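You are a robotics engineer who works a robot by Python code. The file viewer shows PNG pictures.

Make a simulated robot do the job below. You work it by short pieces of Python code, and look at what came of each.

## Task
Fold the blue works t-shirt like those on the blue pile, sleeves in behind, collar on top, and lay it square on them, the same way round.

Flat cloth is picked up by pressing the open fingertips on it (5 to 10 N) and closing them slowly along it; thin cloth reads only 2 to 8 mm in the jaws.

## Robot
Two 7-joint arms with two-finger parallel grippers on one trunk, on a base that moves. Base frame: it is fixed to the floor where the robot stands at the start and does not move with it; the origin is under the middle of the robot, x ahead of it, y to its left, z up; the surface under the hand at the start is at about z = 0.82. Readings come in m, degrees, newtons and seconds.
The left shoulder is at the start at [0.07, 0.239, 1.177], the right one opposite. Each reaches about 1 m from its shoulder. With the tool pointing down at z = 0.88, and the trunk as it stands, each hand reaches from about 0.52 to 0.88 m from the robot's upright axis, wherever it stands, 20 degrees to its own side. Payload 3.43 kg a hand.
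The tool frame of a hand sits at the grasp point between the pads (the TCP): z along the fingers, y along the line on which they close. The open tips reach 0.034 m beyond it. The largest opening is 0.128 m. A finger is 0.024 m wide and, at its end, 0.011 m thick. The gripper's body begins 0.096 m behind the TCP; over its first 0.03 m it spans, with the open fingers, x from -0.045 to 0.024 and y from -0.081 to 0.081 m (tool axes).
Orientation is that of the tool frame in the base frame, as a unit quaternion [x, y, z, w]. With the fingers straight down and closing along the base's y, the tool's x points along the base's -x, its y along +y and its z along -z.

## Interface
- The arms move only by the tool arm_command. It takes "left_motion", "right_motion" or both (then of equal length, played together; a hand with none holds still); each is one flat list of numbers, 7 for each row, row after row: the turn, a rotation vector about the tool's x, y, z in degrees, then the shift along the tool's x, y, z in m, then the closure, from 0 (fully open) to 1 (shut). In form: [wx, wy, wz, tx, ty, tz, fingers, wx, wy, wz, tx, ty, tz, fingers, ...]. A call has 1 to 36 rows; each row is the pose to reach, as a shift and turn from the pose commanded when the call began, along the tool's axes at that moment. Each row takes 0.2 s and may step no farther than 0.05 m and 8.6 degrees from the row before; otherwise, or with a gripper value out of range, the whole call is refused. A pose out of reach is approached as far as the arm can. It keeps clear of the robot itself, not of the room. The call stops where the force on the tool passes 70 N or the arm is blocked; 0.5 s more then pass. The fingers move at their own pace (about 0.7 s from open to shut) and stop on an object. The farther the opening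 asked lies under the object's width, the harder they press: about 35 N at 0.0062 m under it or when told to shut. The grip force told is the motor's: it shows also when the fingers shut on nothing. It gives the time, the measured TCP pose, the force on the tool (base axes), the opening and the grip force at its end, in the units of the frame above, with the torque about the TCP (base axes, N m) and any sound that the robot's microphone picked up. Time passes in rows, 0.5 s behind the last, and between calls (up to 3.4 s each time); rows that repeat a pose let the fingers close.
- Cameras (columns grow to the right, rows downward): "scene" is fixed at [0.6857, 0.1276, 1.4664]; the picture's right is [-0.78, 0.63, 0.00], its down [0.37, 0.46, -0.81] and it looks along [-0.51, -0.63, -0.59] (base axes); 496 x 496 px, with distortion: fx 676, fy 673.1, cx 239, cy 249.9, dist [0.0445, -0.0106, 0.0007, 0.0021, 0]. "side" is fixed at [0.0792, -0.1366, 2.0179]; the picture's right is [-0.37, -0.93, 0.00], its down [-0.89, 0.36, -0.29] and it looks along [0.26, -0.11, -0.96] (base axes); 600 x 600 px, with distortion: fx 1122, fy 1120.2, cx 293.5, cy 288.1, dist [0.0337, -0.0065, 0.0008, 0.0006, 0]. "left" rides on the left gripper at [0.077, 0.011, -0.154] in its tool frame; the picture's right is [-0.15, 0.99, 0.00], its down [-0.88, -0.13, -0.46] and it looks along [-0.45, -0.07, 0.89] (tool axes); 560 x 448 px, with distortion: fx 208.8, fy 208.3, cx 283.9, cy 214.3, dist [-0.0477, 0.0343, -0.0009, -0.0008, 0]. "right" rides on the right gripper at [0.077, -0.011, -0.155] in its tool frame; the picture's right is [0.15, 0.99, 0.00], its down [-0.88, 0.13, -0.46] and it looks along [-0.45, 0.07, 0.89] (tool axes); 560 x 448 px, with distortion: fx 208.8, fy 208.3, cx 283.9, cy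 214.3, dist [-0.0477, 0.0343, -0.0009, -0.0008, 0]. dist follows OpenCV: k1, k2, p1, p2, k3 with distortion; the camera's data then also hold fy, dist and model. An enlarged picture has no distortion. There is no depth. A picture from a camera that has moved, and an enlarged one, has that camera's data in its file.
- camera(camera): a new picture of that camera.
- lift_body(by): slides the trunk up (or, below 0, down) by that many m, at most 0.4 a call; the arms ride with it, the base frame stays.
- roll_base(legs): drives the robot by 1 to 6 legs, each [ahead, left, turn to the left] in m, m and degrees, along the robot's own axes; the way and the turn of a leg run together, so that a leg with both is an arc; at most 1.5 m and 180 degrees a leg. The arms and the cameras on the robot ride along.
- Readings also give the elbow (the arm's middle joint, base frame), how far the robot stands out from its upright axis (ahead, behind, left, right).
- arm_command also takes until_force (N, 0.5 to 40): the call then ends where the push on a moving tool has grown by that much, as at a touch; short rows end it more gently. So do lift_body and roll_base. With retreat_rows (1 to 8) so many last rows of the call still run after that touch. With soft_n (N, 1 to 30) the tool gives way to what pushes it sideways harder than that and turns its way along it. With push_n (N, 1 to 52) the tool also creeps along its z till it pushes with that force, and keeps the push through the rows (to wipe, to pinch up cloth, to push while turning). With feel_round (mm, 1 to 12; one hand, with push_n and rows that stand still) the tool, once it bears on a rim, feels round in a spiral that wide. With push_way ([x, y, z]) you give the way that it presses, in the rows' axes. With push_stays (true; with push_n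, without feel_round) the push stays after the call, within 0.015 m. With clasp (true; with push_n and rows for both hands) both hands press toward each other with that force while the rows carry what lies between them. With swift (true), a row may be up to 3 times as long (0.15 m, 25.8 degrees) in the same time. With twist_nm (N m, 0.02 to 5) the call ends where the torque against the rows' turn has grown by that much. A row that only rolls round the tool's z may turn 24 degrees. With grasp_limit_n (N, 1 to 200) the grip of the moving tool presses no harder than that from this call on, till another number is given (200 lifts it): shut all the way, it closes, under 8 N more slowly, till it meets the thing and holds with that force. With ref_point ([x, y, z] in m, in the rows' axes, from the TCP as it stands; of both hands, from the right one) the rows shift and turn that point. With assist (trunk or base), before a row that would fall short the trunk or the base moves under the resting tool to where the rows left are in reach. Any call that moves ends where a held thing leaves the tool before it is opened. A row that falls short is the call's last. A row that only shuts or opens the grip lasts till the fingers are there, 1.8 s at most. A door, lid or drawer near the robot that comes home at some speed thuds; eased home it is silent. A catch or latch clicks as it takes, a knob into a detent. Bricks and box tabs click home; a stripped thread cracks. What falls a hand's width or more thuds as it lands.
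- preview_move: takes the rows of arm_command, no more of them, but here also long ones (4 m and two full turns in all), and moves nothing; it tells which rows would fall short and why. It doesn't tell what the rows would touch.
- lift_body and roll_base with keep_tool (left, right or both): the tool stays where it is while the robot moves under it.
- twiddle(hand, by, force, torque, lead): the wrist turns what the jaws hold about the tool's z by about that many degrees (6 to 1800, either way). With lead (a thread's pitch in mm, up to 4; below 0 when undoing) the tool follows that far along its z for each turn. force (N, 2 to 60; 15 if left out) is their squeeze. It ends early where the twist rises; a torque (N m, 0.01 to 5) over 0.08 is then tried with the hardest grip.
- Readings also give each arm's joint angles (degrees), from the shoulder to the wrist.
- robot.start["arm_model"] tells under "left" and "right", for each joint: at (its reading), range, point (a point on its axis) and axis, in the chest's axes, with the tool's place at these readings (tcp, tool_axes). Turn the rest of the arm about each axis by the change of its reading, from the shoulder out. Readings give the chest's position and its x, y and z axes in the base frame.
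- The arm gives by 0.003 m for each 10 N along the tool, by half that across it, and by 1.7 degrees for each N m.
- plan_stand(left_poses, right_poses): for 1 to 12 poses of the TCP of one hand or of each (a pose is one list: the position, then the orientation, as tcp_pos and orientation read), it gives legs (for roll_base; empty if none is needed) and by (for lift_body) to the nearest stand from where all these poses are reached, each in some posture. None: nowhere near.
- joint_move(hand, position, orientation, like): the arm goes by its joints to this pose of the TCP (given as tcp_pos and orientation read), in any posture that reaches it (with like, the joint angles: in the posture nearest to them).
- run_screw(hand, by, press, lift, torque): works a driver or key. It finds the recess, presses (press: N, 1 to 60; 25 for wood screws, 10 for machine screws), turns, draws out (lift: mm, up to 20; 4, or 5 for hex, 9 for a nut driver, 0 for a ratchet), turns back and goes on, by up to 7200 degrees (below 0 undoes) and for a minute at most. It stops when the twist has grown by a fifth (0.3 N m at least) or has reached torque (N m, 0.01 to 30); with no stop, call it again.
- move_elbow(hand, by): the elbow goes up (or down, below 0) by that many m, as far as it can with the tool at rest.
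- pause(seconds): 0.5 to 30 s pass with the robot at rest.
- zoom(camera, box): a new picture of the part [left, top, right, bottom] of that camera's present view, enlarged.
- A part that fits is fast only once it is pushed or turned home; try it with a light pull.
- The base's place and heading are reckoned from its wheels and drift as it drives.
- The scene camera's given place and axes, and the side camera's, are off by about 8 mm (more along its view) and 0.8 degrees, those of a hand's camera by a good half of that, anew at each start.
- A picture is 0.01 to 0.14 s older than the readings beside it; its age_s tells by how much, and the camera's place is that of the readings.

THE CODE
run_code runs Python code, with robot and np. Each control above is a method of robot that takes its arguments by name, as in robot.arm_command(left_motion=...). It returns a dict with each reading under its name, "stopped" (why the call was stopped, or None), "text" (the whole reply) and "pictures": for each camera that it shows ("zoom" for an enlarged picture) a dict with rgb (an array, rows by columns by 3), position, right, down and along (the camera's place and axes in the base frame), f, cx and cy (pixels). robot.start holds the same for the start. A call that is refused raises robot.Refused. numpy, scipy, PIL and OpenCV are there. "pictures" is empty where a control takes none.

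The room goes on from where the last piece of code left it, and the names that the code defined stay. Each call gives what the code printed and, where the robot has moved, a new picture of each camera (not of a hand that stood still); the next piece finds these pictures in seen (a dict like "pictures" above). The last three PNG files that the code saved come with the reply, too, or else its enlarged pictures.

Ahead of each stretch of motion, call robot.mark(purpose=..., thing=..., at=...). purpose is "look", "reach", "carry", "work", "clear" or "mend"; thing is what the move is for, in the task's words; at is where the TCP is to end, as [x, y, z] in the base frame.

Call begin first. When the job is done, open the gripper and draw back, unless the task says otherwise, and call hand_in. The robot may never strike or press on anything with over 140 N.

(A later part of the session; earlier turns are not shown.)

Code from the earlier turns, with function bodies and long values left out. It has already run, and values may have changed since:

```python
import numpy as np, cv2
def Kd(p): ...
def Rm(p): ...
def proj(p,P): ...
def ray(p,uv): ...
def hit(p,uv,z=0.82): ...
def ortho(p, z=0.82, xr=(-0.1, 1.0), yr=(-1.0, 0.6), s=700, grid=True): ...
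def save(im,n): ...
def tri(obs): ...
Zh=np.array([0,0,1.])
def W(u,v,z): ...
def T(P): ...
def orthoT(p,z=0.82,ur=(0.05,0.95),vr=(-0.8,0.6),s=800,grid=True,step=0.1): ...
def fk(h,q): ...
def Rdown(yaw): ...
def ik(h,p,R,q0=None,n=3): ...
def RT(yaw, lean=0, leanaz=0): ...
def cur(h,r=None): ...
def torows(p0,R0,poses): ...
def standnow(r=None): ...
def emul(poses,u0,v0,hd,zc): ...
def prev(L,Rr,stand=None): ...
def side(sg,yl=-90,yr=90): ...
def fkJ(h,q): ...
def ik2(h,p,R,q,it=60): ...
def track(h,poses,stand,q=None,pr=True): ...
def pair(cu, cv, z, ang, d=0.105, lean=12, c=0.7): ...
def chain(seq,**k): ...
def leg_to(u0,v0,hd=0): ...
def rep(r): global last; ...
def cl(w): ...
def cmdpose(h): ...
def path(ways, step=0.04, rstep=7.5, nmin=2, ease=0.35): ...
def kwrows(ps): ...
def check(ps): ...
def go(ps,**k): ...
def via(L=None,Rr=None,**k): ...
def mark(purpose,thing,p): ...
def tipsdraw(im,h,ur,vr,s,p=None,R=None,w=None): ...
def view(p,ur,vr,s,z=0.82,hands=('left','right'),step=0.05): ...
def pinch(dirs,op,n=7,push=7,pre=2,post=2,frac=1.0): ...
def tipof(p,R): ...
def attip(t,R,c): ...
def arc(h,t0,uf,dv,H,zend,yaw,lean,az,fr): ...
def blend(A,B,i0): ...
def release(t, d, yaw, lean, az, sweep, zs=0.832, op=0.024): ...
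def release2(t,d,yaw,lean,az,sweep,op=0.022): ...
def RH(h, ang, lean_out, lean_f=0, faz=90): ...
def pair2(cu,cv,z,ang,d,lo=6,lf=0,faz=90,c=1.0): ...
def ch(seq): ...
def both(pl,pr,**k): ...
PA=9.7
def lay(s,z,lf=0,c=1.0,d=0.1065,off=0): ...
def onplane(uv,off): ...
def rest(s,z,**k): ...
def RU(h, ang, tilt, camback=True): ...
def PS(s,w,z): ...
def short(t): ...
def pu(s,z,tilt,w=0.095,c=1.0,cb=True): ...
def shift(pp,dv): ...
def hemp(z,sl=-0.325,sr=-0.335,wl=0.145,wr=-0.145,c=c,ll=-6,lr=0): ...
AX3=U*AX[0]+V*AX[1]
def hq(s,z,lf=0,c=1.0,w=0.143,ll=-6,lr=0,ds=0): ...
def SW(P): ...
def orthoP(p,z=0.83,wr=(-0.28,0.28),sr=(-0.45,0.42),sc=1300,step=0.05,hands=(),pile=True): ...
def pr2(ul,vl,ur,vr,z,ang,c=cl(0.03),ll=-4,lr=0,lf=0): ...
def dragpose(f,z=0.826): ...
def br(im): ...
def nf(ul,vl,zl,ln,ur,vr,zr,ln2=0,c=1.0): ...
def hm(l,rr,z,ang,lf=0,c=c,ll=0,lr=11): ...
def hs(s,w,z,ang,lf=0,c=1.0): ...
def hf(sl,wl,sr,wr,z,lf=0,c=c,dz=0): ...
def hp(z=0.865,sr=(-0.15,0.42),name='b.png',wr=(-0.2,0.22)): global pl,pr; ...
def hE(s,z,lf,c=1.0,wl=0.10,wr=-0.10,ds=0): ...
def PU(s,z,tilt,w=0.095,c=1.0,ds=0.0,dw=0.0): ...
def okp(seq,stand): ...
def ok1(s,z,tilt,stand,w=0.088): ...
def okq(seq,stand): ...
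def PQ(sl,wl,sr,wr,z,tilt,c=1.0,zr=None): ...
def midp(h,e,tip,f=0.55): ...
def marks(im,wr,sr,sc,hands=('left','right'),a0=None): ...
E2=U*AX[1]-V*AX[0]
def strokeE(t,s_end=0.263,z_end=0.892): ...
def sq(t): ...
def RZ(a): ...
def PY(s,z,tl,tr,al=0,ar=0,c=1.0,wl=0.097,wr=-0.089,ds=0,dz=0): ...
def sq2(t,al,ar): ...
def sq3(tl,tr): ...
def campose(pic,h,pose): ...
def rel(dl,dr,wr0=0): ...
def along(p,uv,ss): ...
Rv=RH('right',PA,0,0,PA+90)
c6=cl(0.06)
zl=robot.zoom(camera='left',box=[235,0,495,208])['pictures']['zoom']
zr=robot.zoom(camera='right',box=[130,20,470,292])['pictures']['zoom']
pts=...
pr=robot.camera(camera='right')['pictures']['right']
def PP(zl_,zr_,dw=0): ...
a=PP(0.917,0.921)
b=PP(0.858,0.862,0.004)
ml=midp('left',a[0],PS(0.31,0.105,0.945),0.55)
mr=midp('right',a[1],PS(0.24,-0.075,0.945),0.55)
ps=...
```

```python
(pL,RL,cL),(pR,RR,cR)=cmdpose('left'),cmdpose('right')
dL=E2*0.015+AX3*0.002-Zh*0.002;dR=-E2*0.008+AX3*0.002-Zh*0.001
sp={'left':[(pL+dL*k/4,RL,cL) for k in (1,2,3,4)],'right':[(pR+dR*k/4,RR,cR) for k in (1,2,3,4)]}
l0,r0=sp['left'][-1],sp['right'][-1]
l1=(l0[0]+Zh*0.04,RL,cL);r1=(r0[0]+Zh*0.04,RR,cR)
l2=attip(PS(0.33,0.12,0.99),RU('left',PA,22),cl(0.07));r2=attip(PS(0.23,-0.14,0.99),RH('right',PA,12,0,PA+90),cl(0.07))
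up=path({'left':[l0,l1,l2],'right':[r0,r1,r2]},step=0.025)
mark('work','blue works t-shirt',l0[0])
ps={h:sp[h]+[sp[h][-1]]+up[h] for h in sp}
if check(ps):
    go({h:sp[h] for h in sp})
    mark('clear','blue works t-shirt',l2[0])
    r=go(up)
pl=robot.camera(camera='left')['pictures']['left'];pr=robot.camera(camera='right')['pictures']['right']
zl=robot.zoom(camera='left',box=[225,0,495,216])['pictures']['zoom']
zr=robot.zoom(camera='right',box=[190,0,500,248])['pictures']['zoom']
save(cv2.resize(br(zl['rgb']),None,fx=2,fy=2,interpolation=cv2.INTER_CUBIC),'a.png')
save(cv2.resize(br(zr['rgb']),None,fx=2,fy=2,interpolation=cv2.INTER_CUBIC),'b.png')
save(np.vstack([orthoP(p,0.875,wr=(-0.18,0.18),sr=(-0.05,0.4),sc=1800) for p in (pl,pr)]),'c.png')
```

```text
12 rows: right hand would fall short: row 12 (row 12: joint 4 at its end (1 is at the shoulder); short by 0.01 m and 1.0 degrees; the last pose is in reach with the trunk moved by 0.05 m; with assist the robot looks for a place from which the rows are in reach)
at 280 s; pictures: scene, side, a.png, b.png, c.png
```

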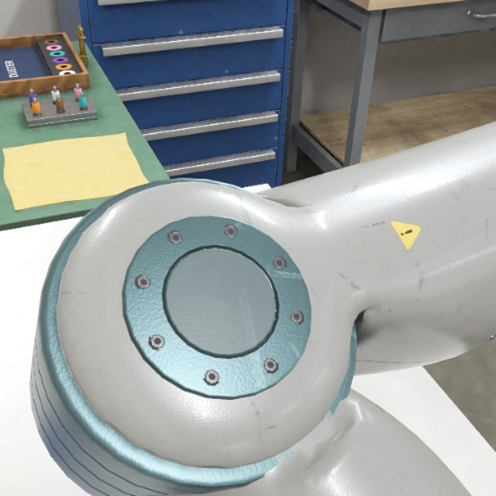

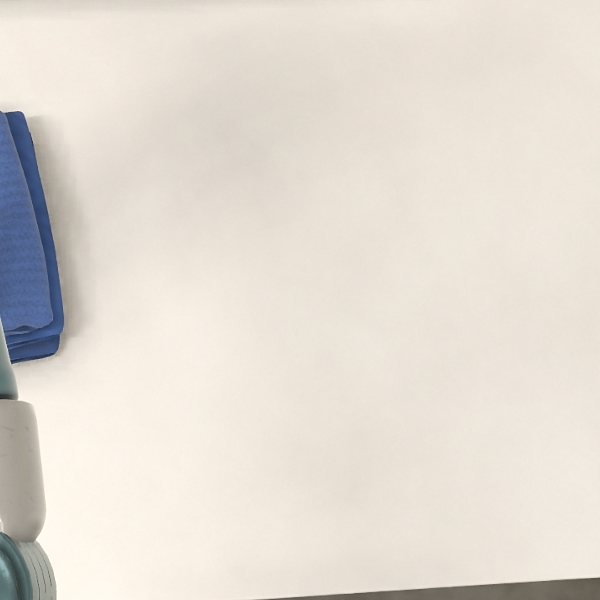

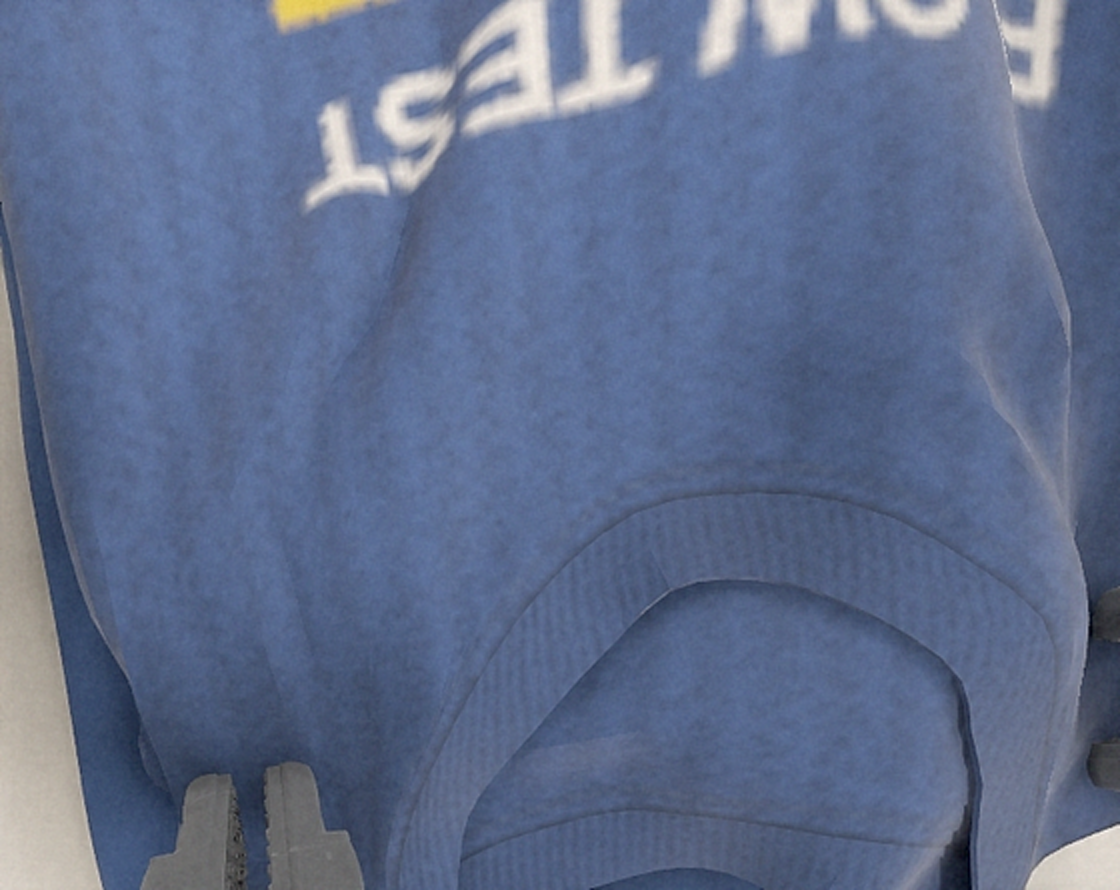

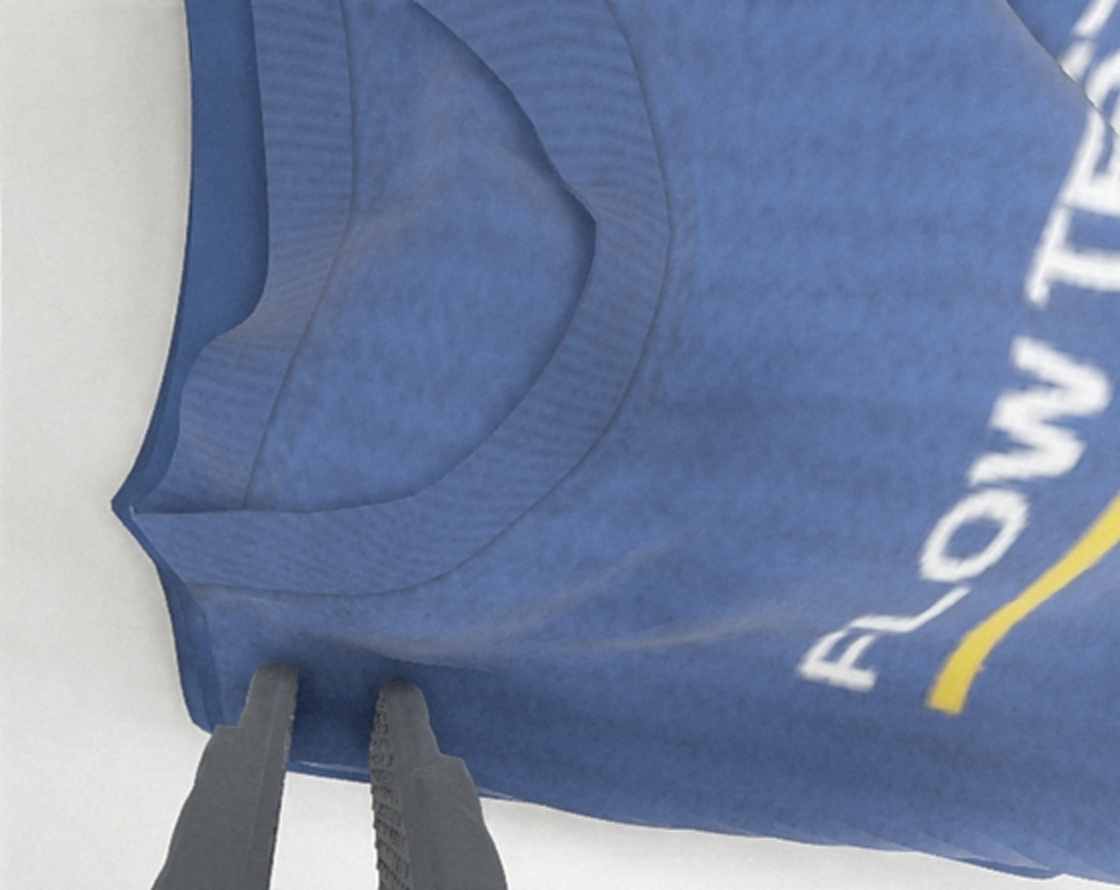

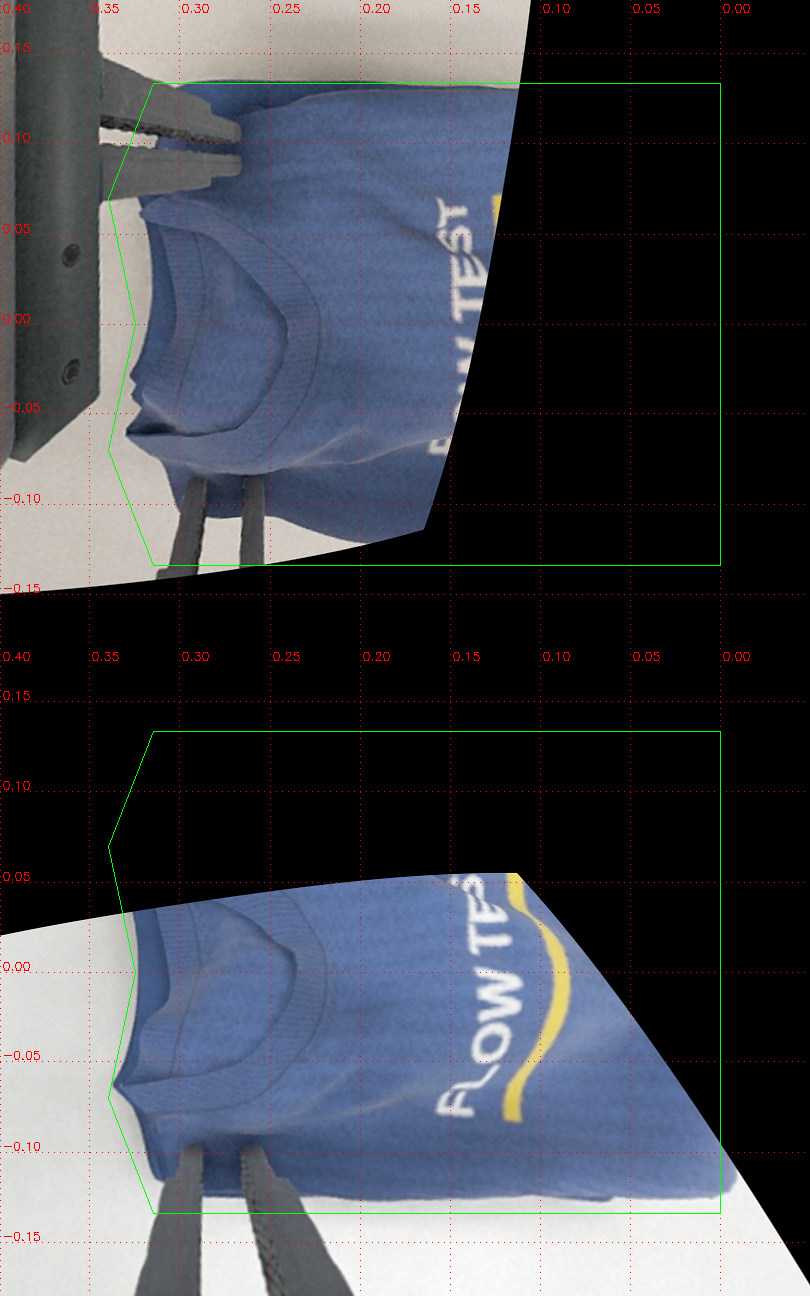

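```python
r2=attip(PS(0.23,-0.115,0.985),RH('right',PA,4,0,PA+90),cl(0.07))
up=path({'left':[l0,l1,l2],'right':[r0,r1,r2]},step=0.025)
mark('work','blue works t-shirt',l0[0])
ps={h:sp[h]+[sp[h][-1]]+up[h] for h in sp}
if check(ps):
    go({h:sp[h] for h in sp})
    mark('clear','blue works t-shirt',l2[0])
    r=go(up)
pl=robot.camera(camera='left')['pictures']['left'];pr=robot.camera(camera='right')['pictures']['right']
zl=robot.zoom(camera='left',box=[225,0,495,216])['pictures']['zoom']
zr=robot.zoom(camera='right',box=[190,0,500,248])['pictures']['zoom']
save(cv2.resize(br(zl['rgb']),None,fx=2,fy=2,interpolation=cv2.INTER_CUBIC),'a.png')
save(cv2.resize(br(zr['rgb']),None,fx=2,fy=2,interpolation=cv2.INTER_CUBIC),'b.png')
save(np.vstack([orthoP(p,0.875,wr=(-0.18,0.18),sr=(-0.05,0.4),sc=1800) for p in (pl,pr)]),'c.png')
```

```text
12 rows: every row is in reach
stopped None | clock 281.2
left [0.627 0.437 0.899] F [-2.7 -0.7  3.4] w 0.0075 1.0 [90.4, -9.2, -124.4, 55.5, -53.8, 53.4, -57.2]
right [0.399 0.387 0.902] F [ 0.7 -0.7  2.1] w 0.0217 0.2 [93.2, 22.9, -122.6, 129.6, -114.4, 68.0, 131.1]
base [-0.024  0.269] 28.200000000000003 chest z 1.289 [0.74, 0.3, 0.31, 0.46]
stopped None | clock 283.1
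left [0.624 0.492 1.021] F [ 0.3 -0.7 -1.5] w 0.0705 0.0 [99.5, 1.5, -117.6, 63.9, -48.7, 58.2, -60.9]
right [0.41  0.341 1.019] F [-0.   0.4 -0.3] w 0.0695 0.0 [107.4, 32.5, -117.3, 138.3, -97.1, 69.7, 123.0]
base [-0.024  0.269] 28.200000000000003 chest z 1.2886 [0.77, 0.3, 0.31, 0.53]
at 283 s; pictures: scene, right, left, side, a.png, b.png, c.png
```

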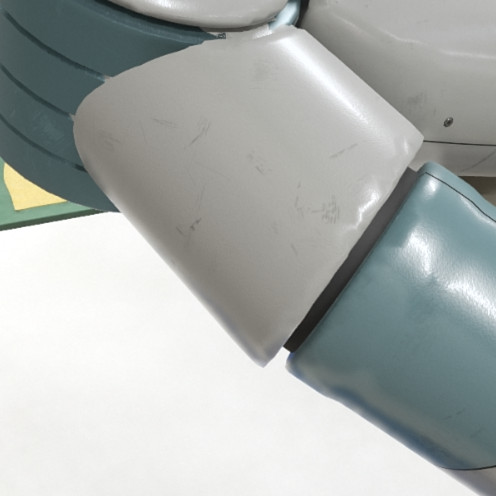

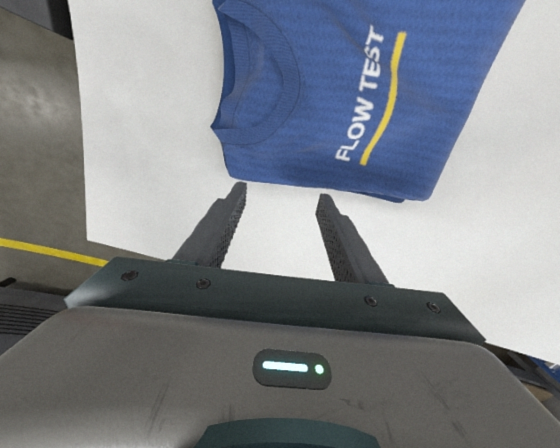

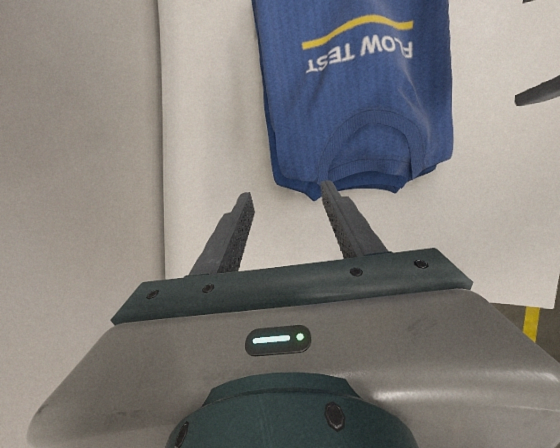

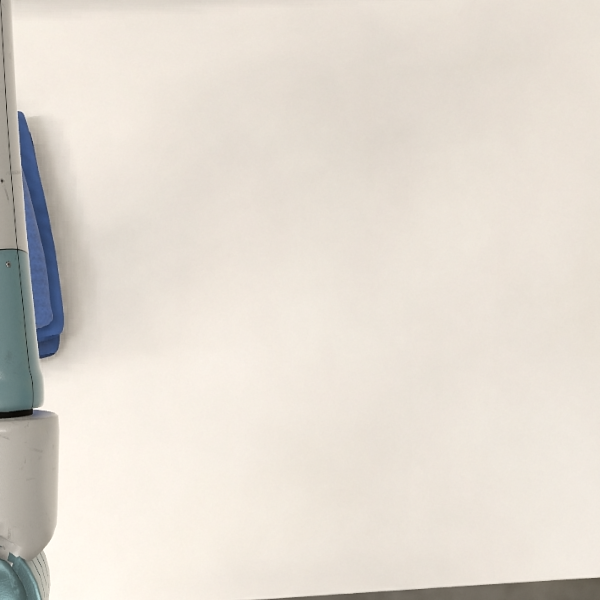

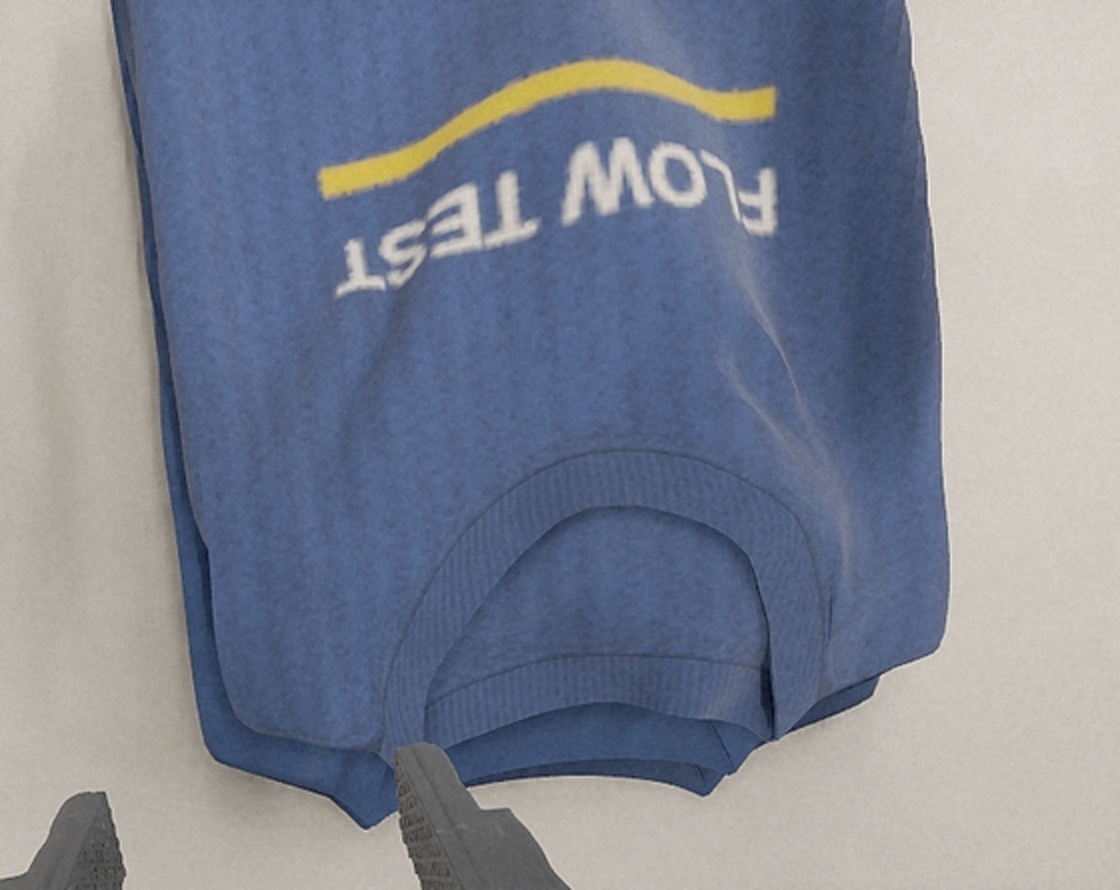

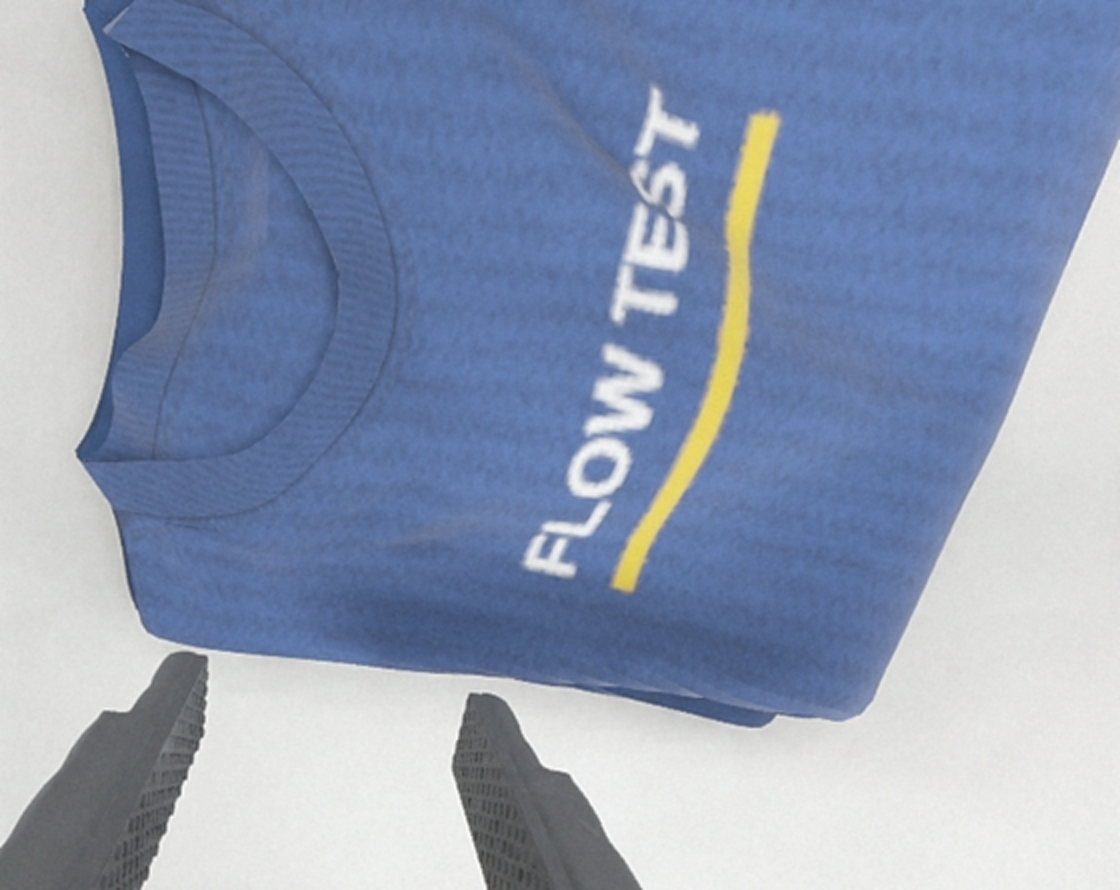

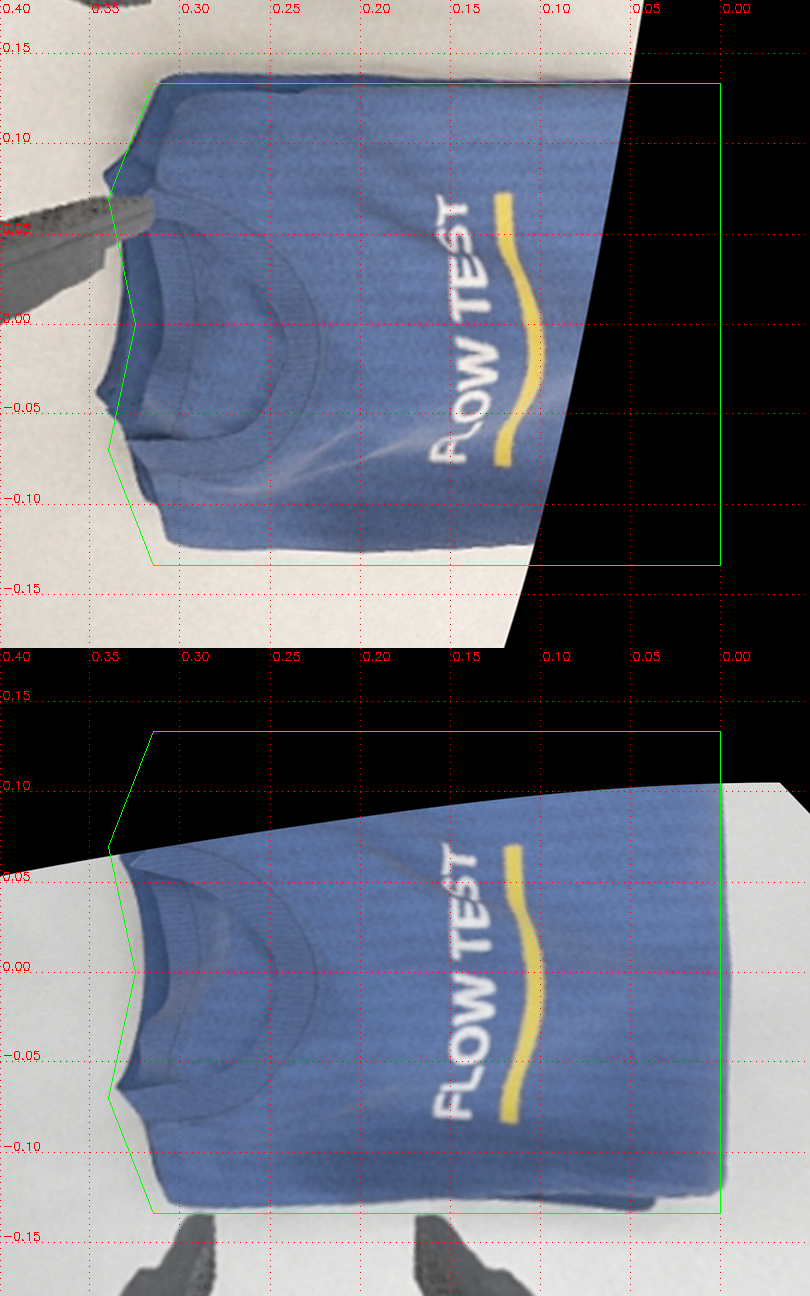

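```python
l3=attip(PS(0.42,0.06,1.04),RU('left',PA,22),0.0);r3=attip(PS(0.08,-0.15,1.04),RH('right',PA,4,0,PA+90),0.0)
ps=both(l3,r3,step=0.035)
mark('clear','blue works t-shirt',l3[0])
if check(ps): r=go(ps)
pl=robot.camera(camera='left')['pictures']['left'];pr=robot.camera(camera='right')['pictures']['right']
save(np.vstack([orthoP(p,0.872,wr=(-0.18,0.18),sr=(-0.05,0.4),sc=1800) for p in (pl,pr)]),'c.png')
```

```text
6 rows: right hand would fall short: row 3, 4, 5, 6 (row 3: joint 4 at its end (1 is at the shoulder); short by 0.025 m and 0.0 degrees; the last pose is in reach with the trunk moved by -0.2 m; with assist the robot looks for a place from which the rows are in reach)
at 283 s; pictures: scene, side, c.png
```

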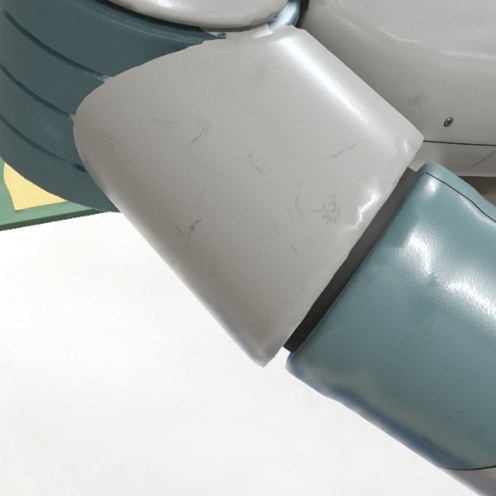

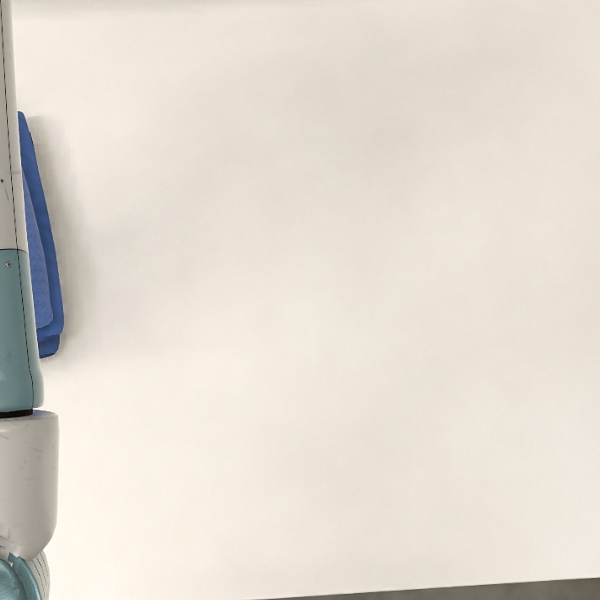

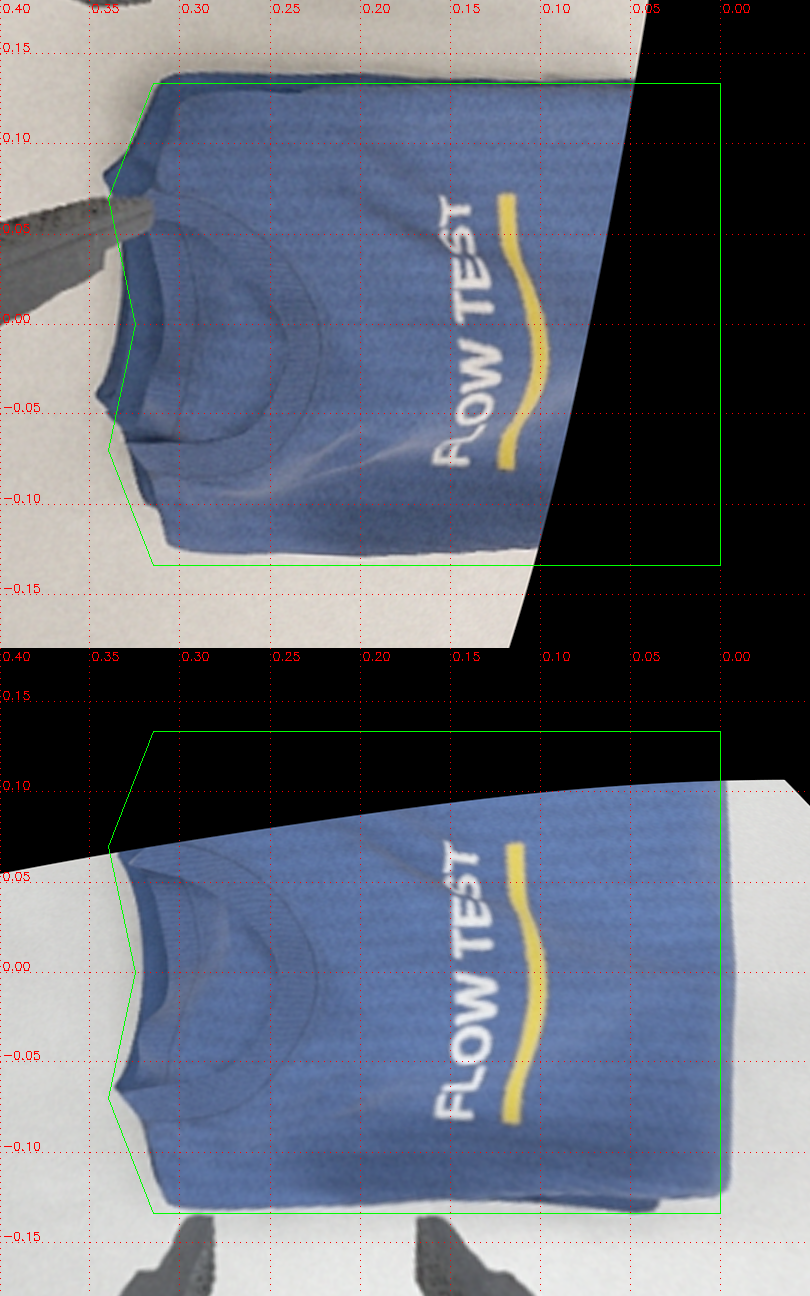

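```python
for (s,w,lean) in ((-0.04,-0.09,0),(-0.05,-0.06,0),(-0.05,-0.03,0),(0.0,-0.02,0)):
    r3=attip(PS(s,w,1.03),RH('right',PA-10,lean,0,PA+90),0.0)
    ps=both(l3,r3,step=0.04)
    if check(ps):
        print(s,w);mark('clear','blue works t-shirt',l3[0]);r=go(ps);break
pl=robot.camera(camera='left')['pictures']['left'];pr=robot.camera(camera='right')['pictures']['right']
save(np.vstack([orthoP(p,0.872,wr=(-0.18,0.18),sr=(-0.05,0.4),sc=1800) for p in (pl,pr)]),'c.png')
```

```text
8 rows: every row is in reach
-0.04 -0.09
stopped None | clock 285.3
left [0.55  0.571 1.072] F [ 0.7 -1.5 -1.6] w 0.128 0.2 [107.2, 16.3, -118.8, 81.7, -49.0, 57.2, -60.3]
right [0.482 0.08  1.064] F [-1.   0.4 -0.5] w 0.1278 0.0 [120.6, 85.0, -119.3, 141.0, -87.5, 88.6, 83.9]
base [-0.024  0.269] 28.200000000000003 chest z 1.2878 [0.74, 0.3, 0.42, 0.74]
at 285 s; pictures: scene, right, left, side, c.png
```

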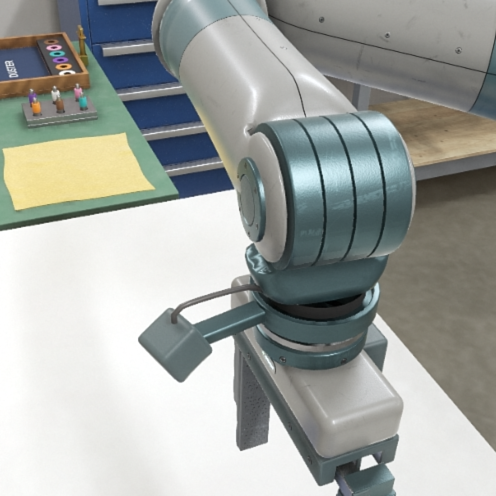

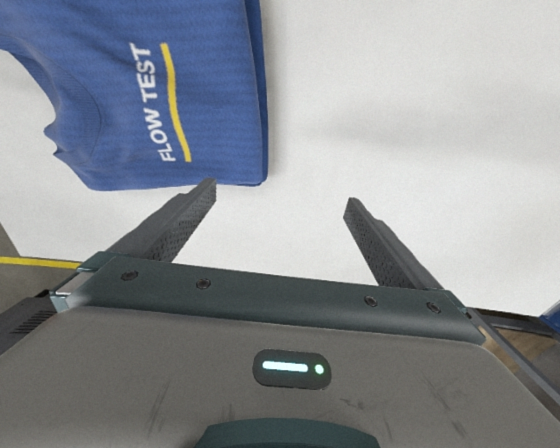

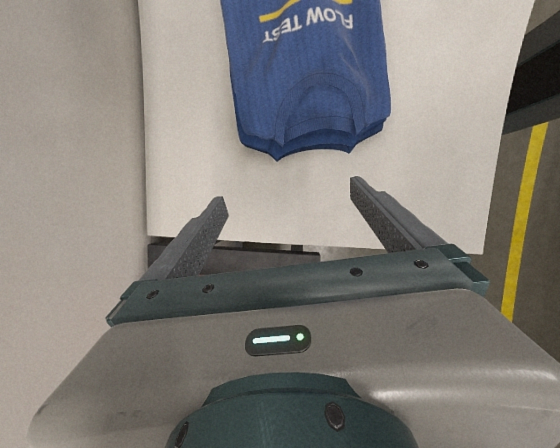

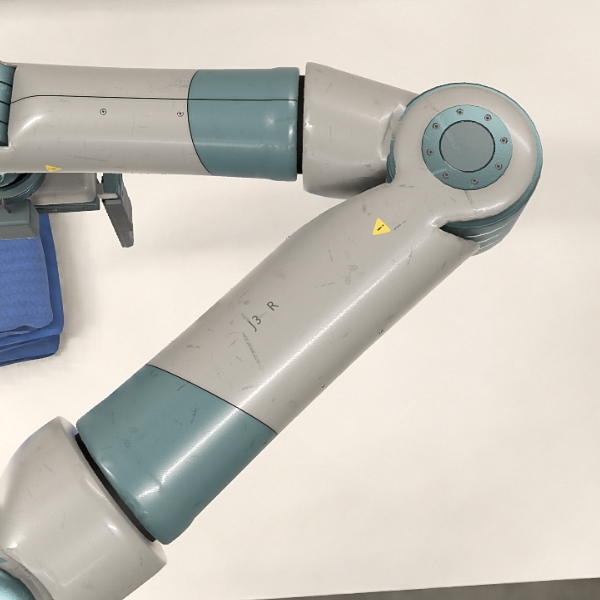

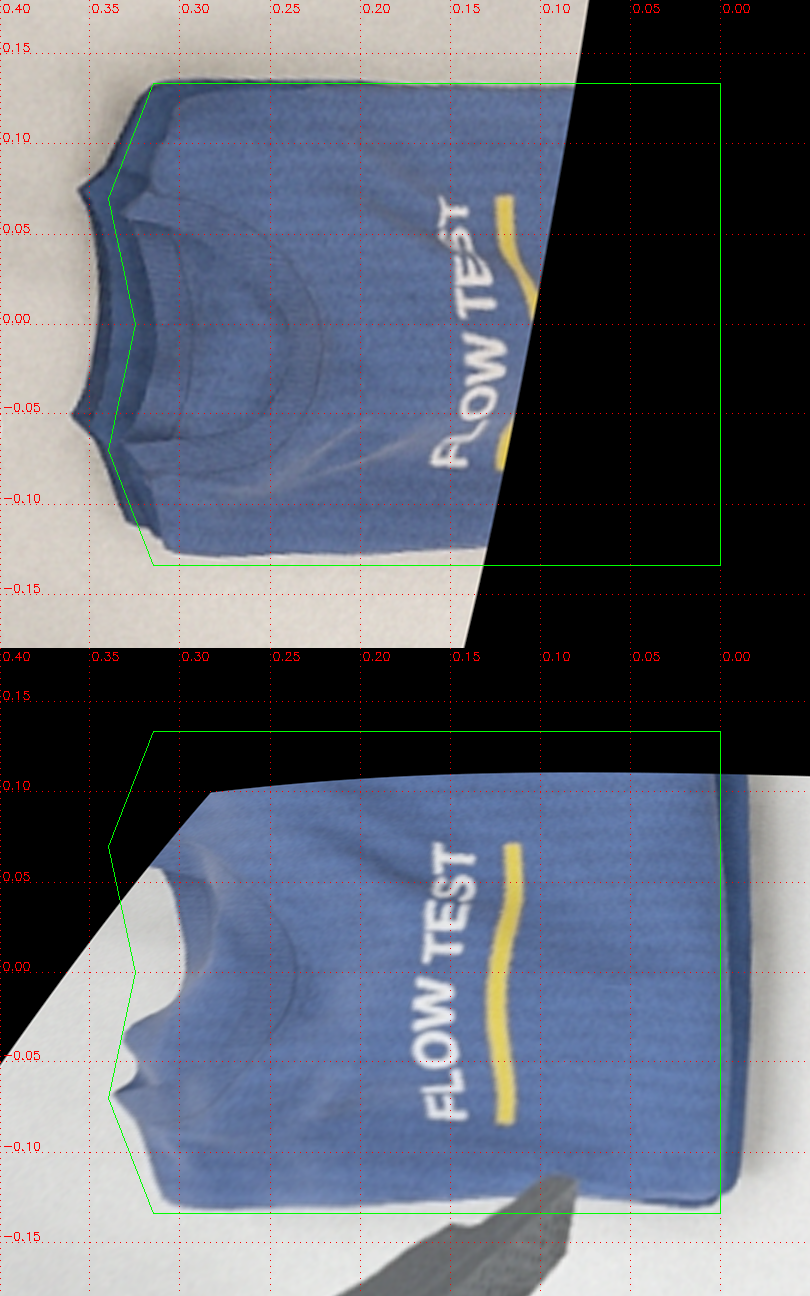

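Request:
hand_in()

```text
Handed in.
```

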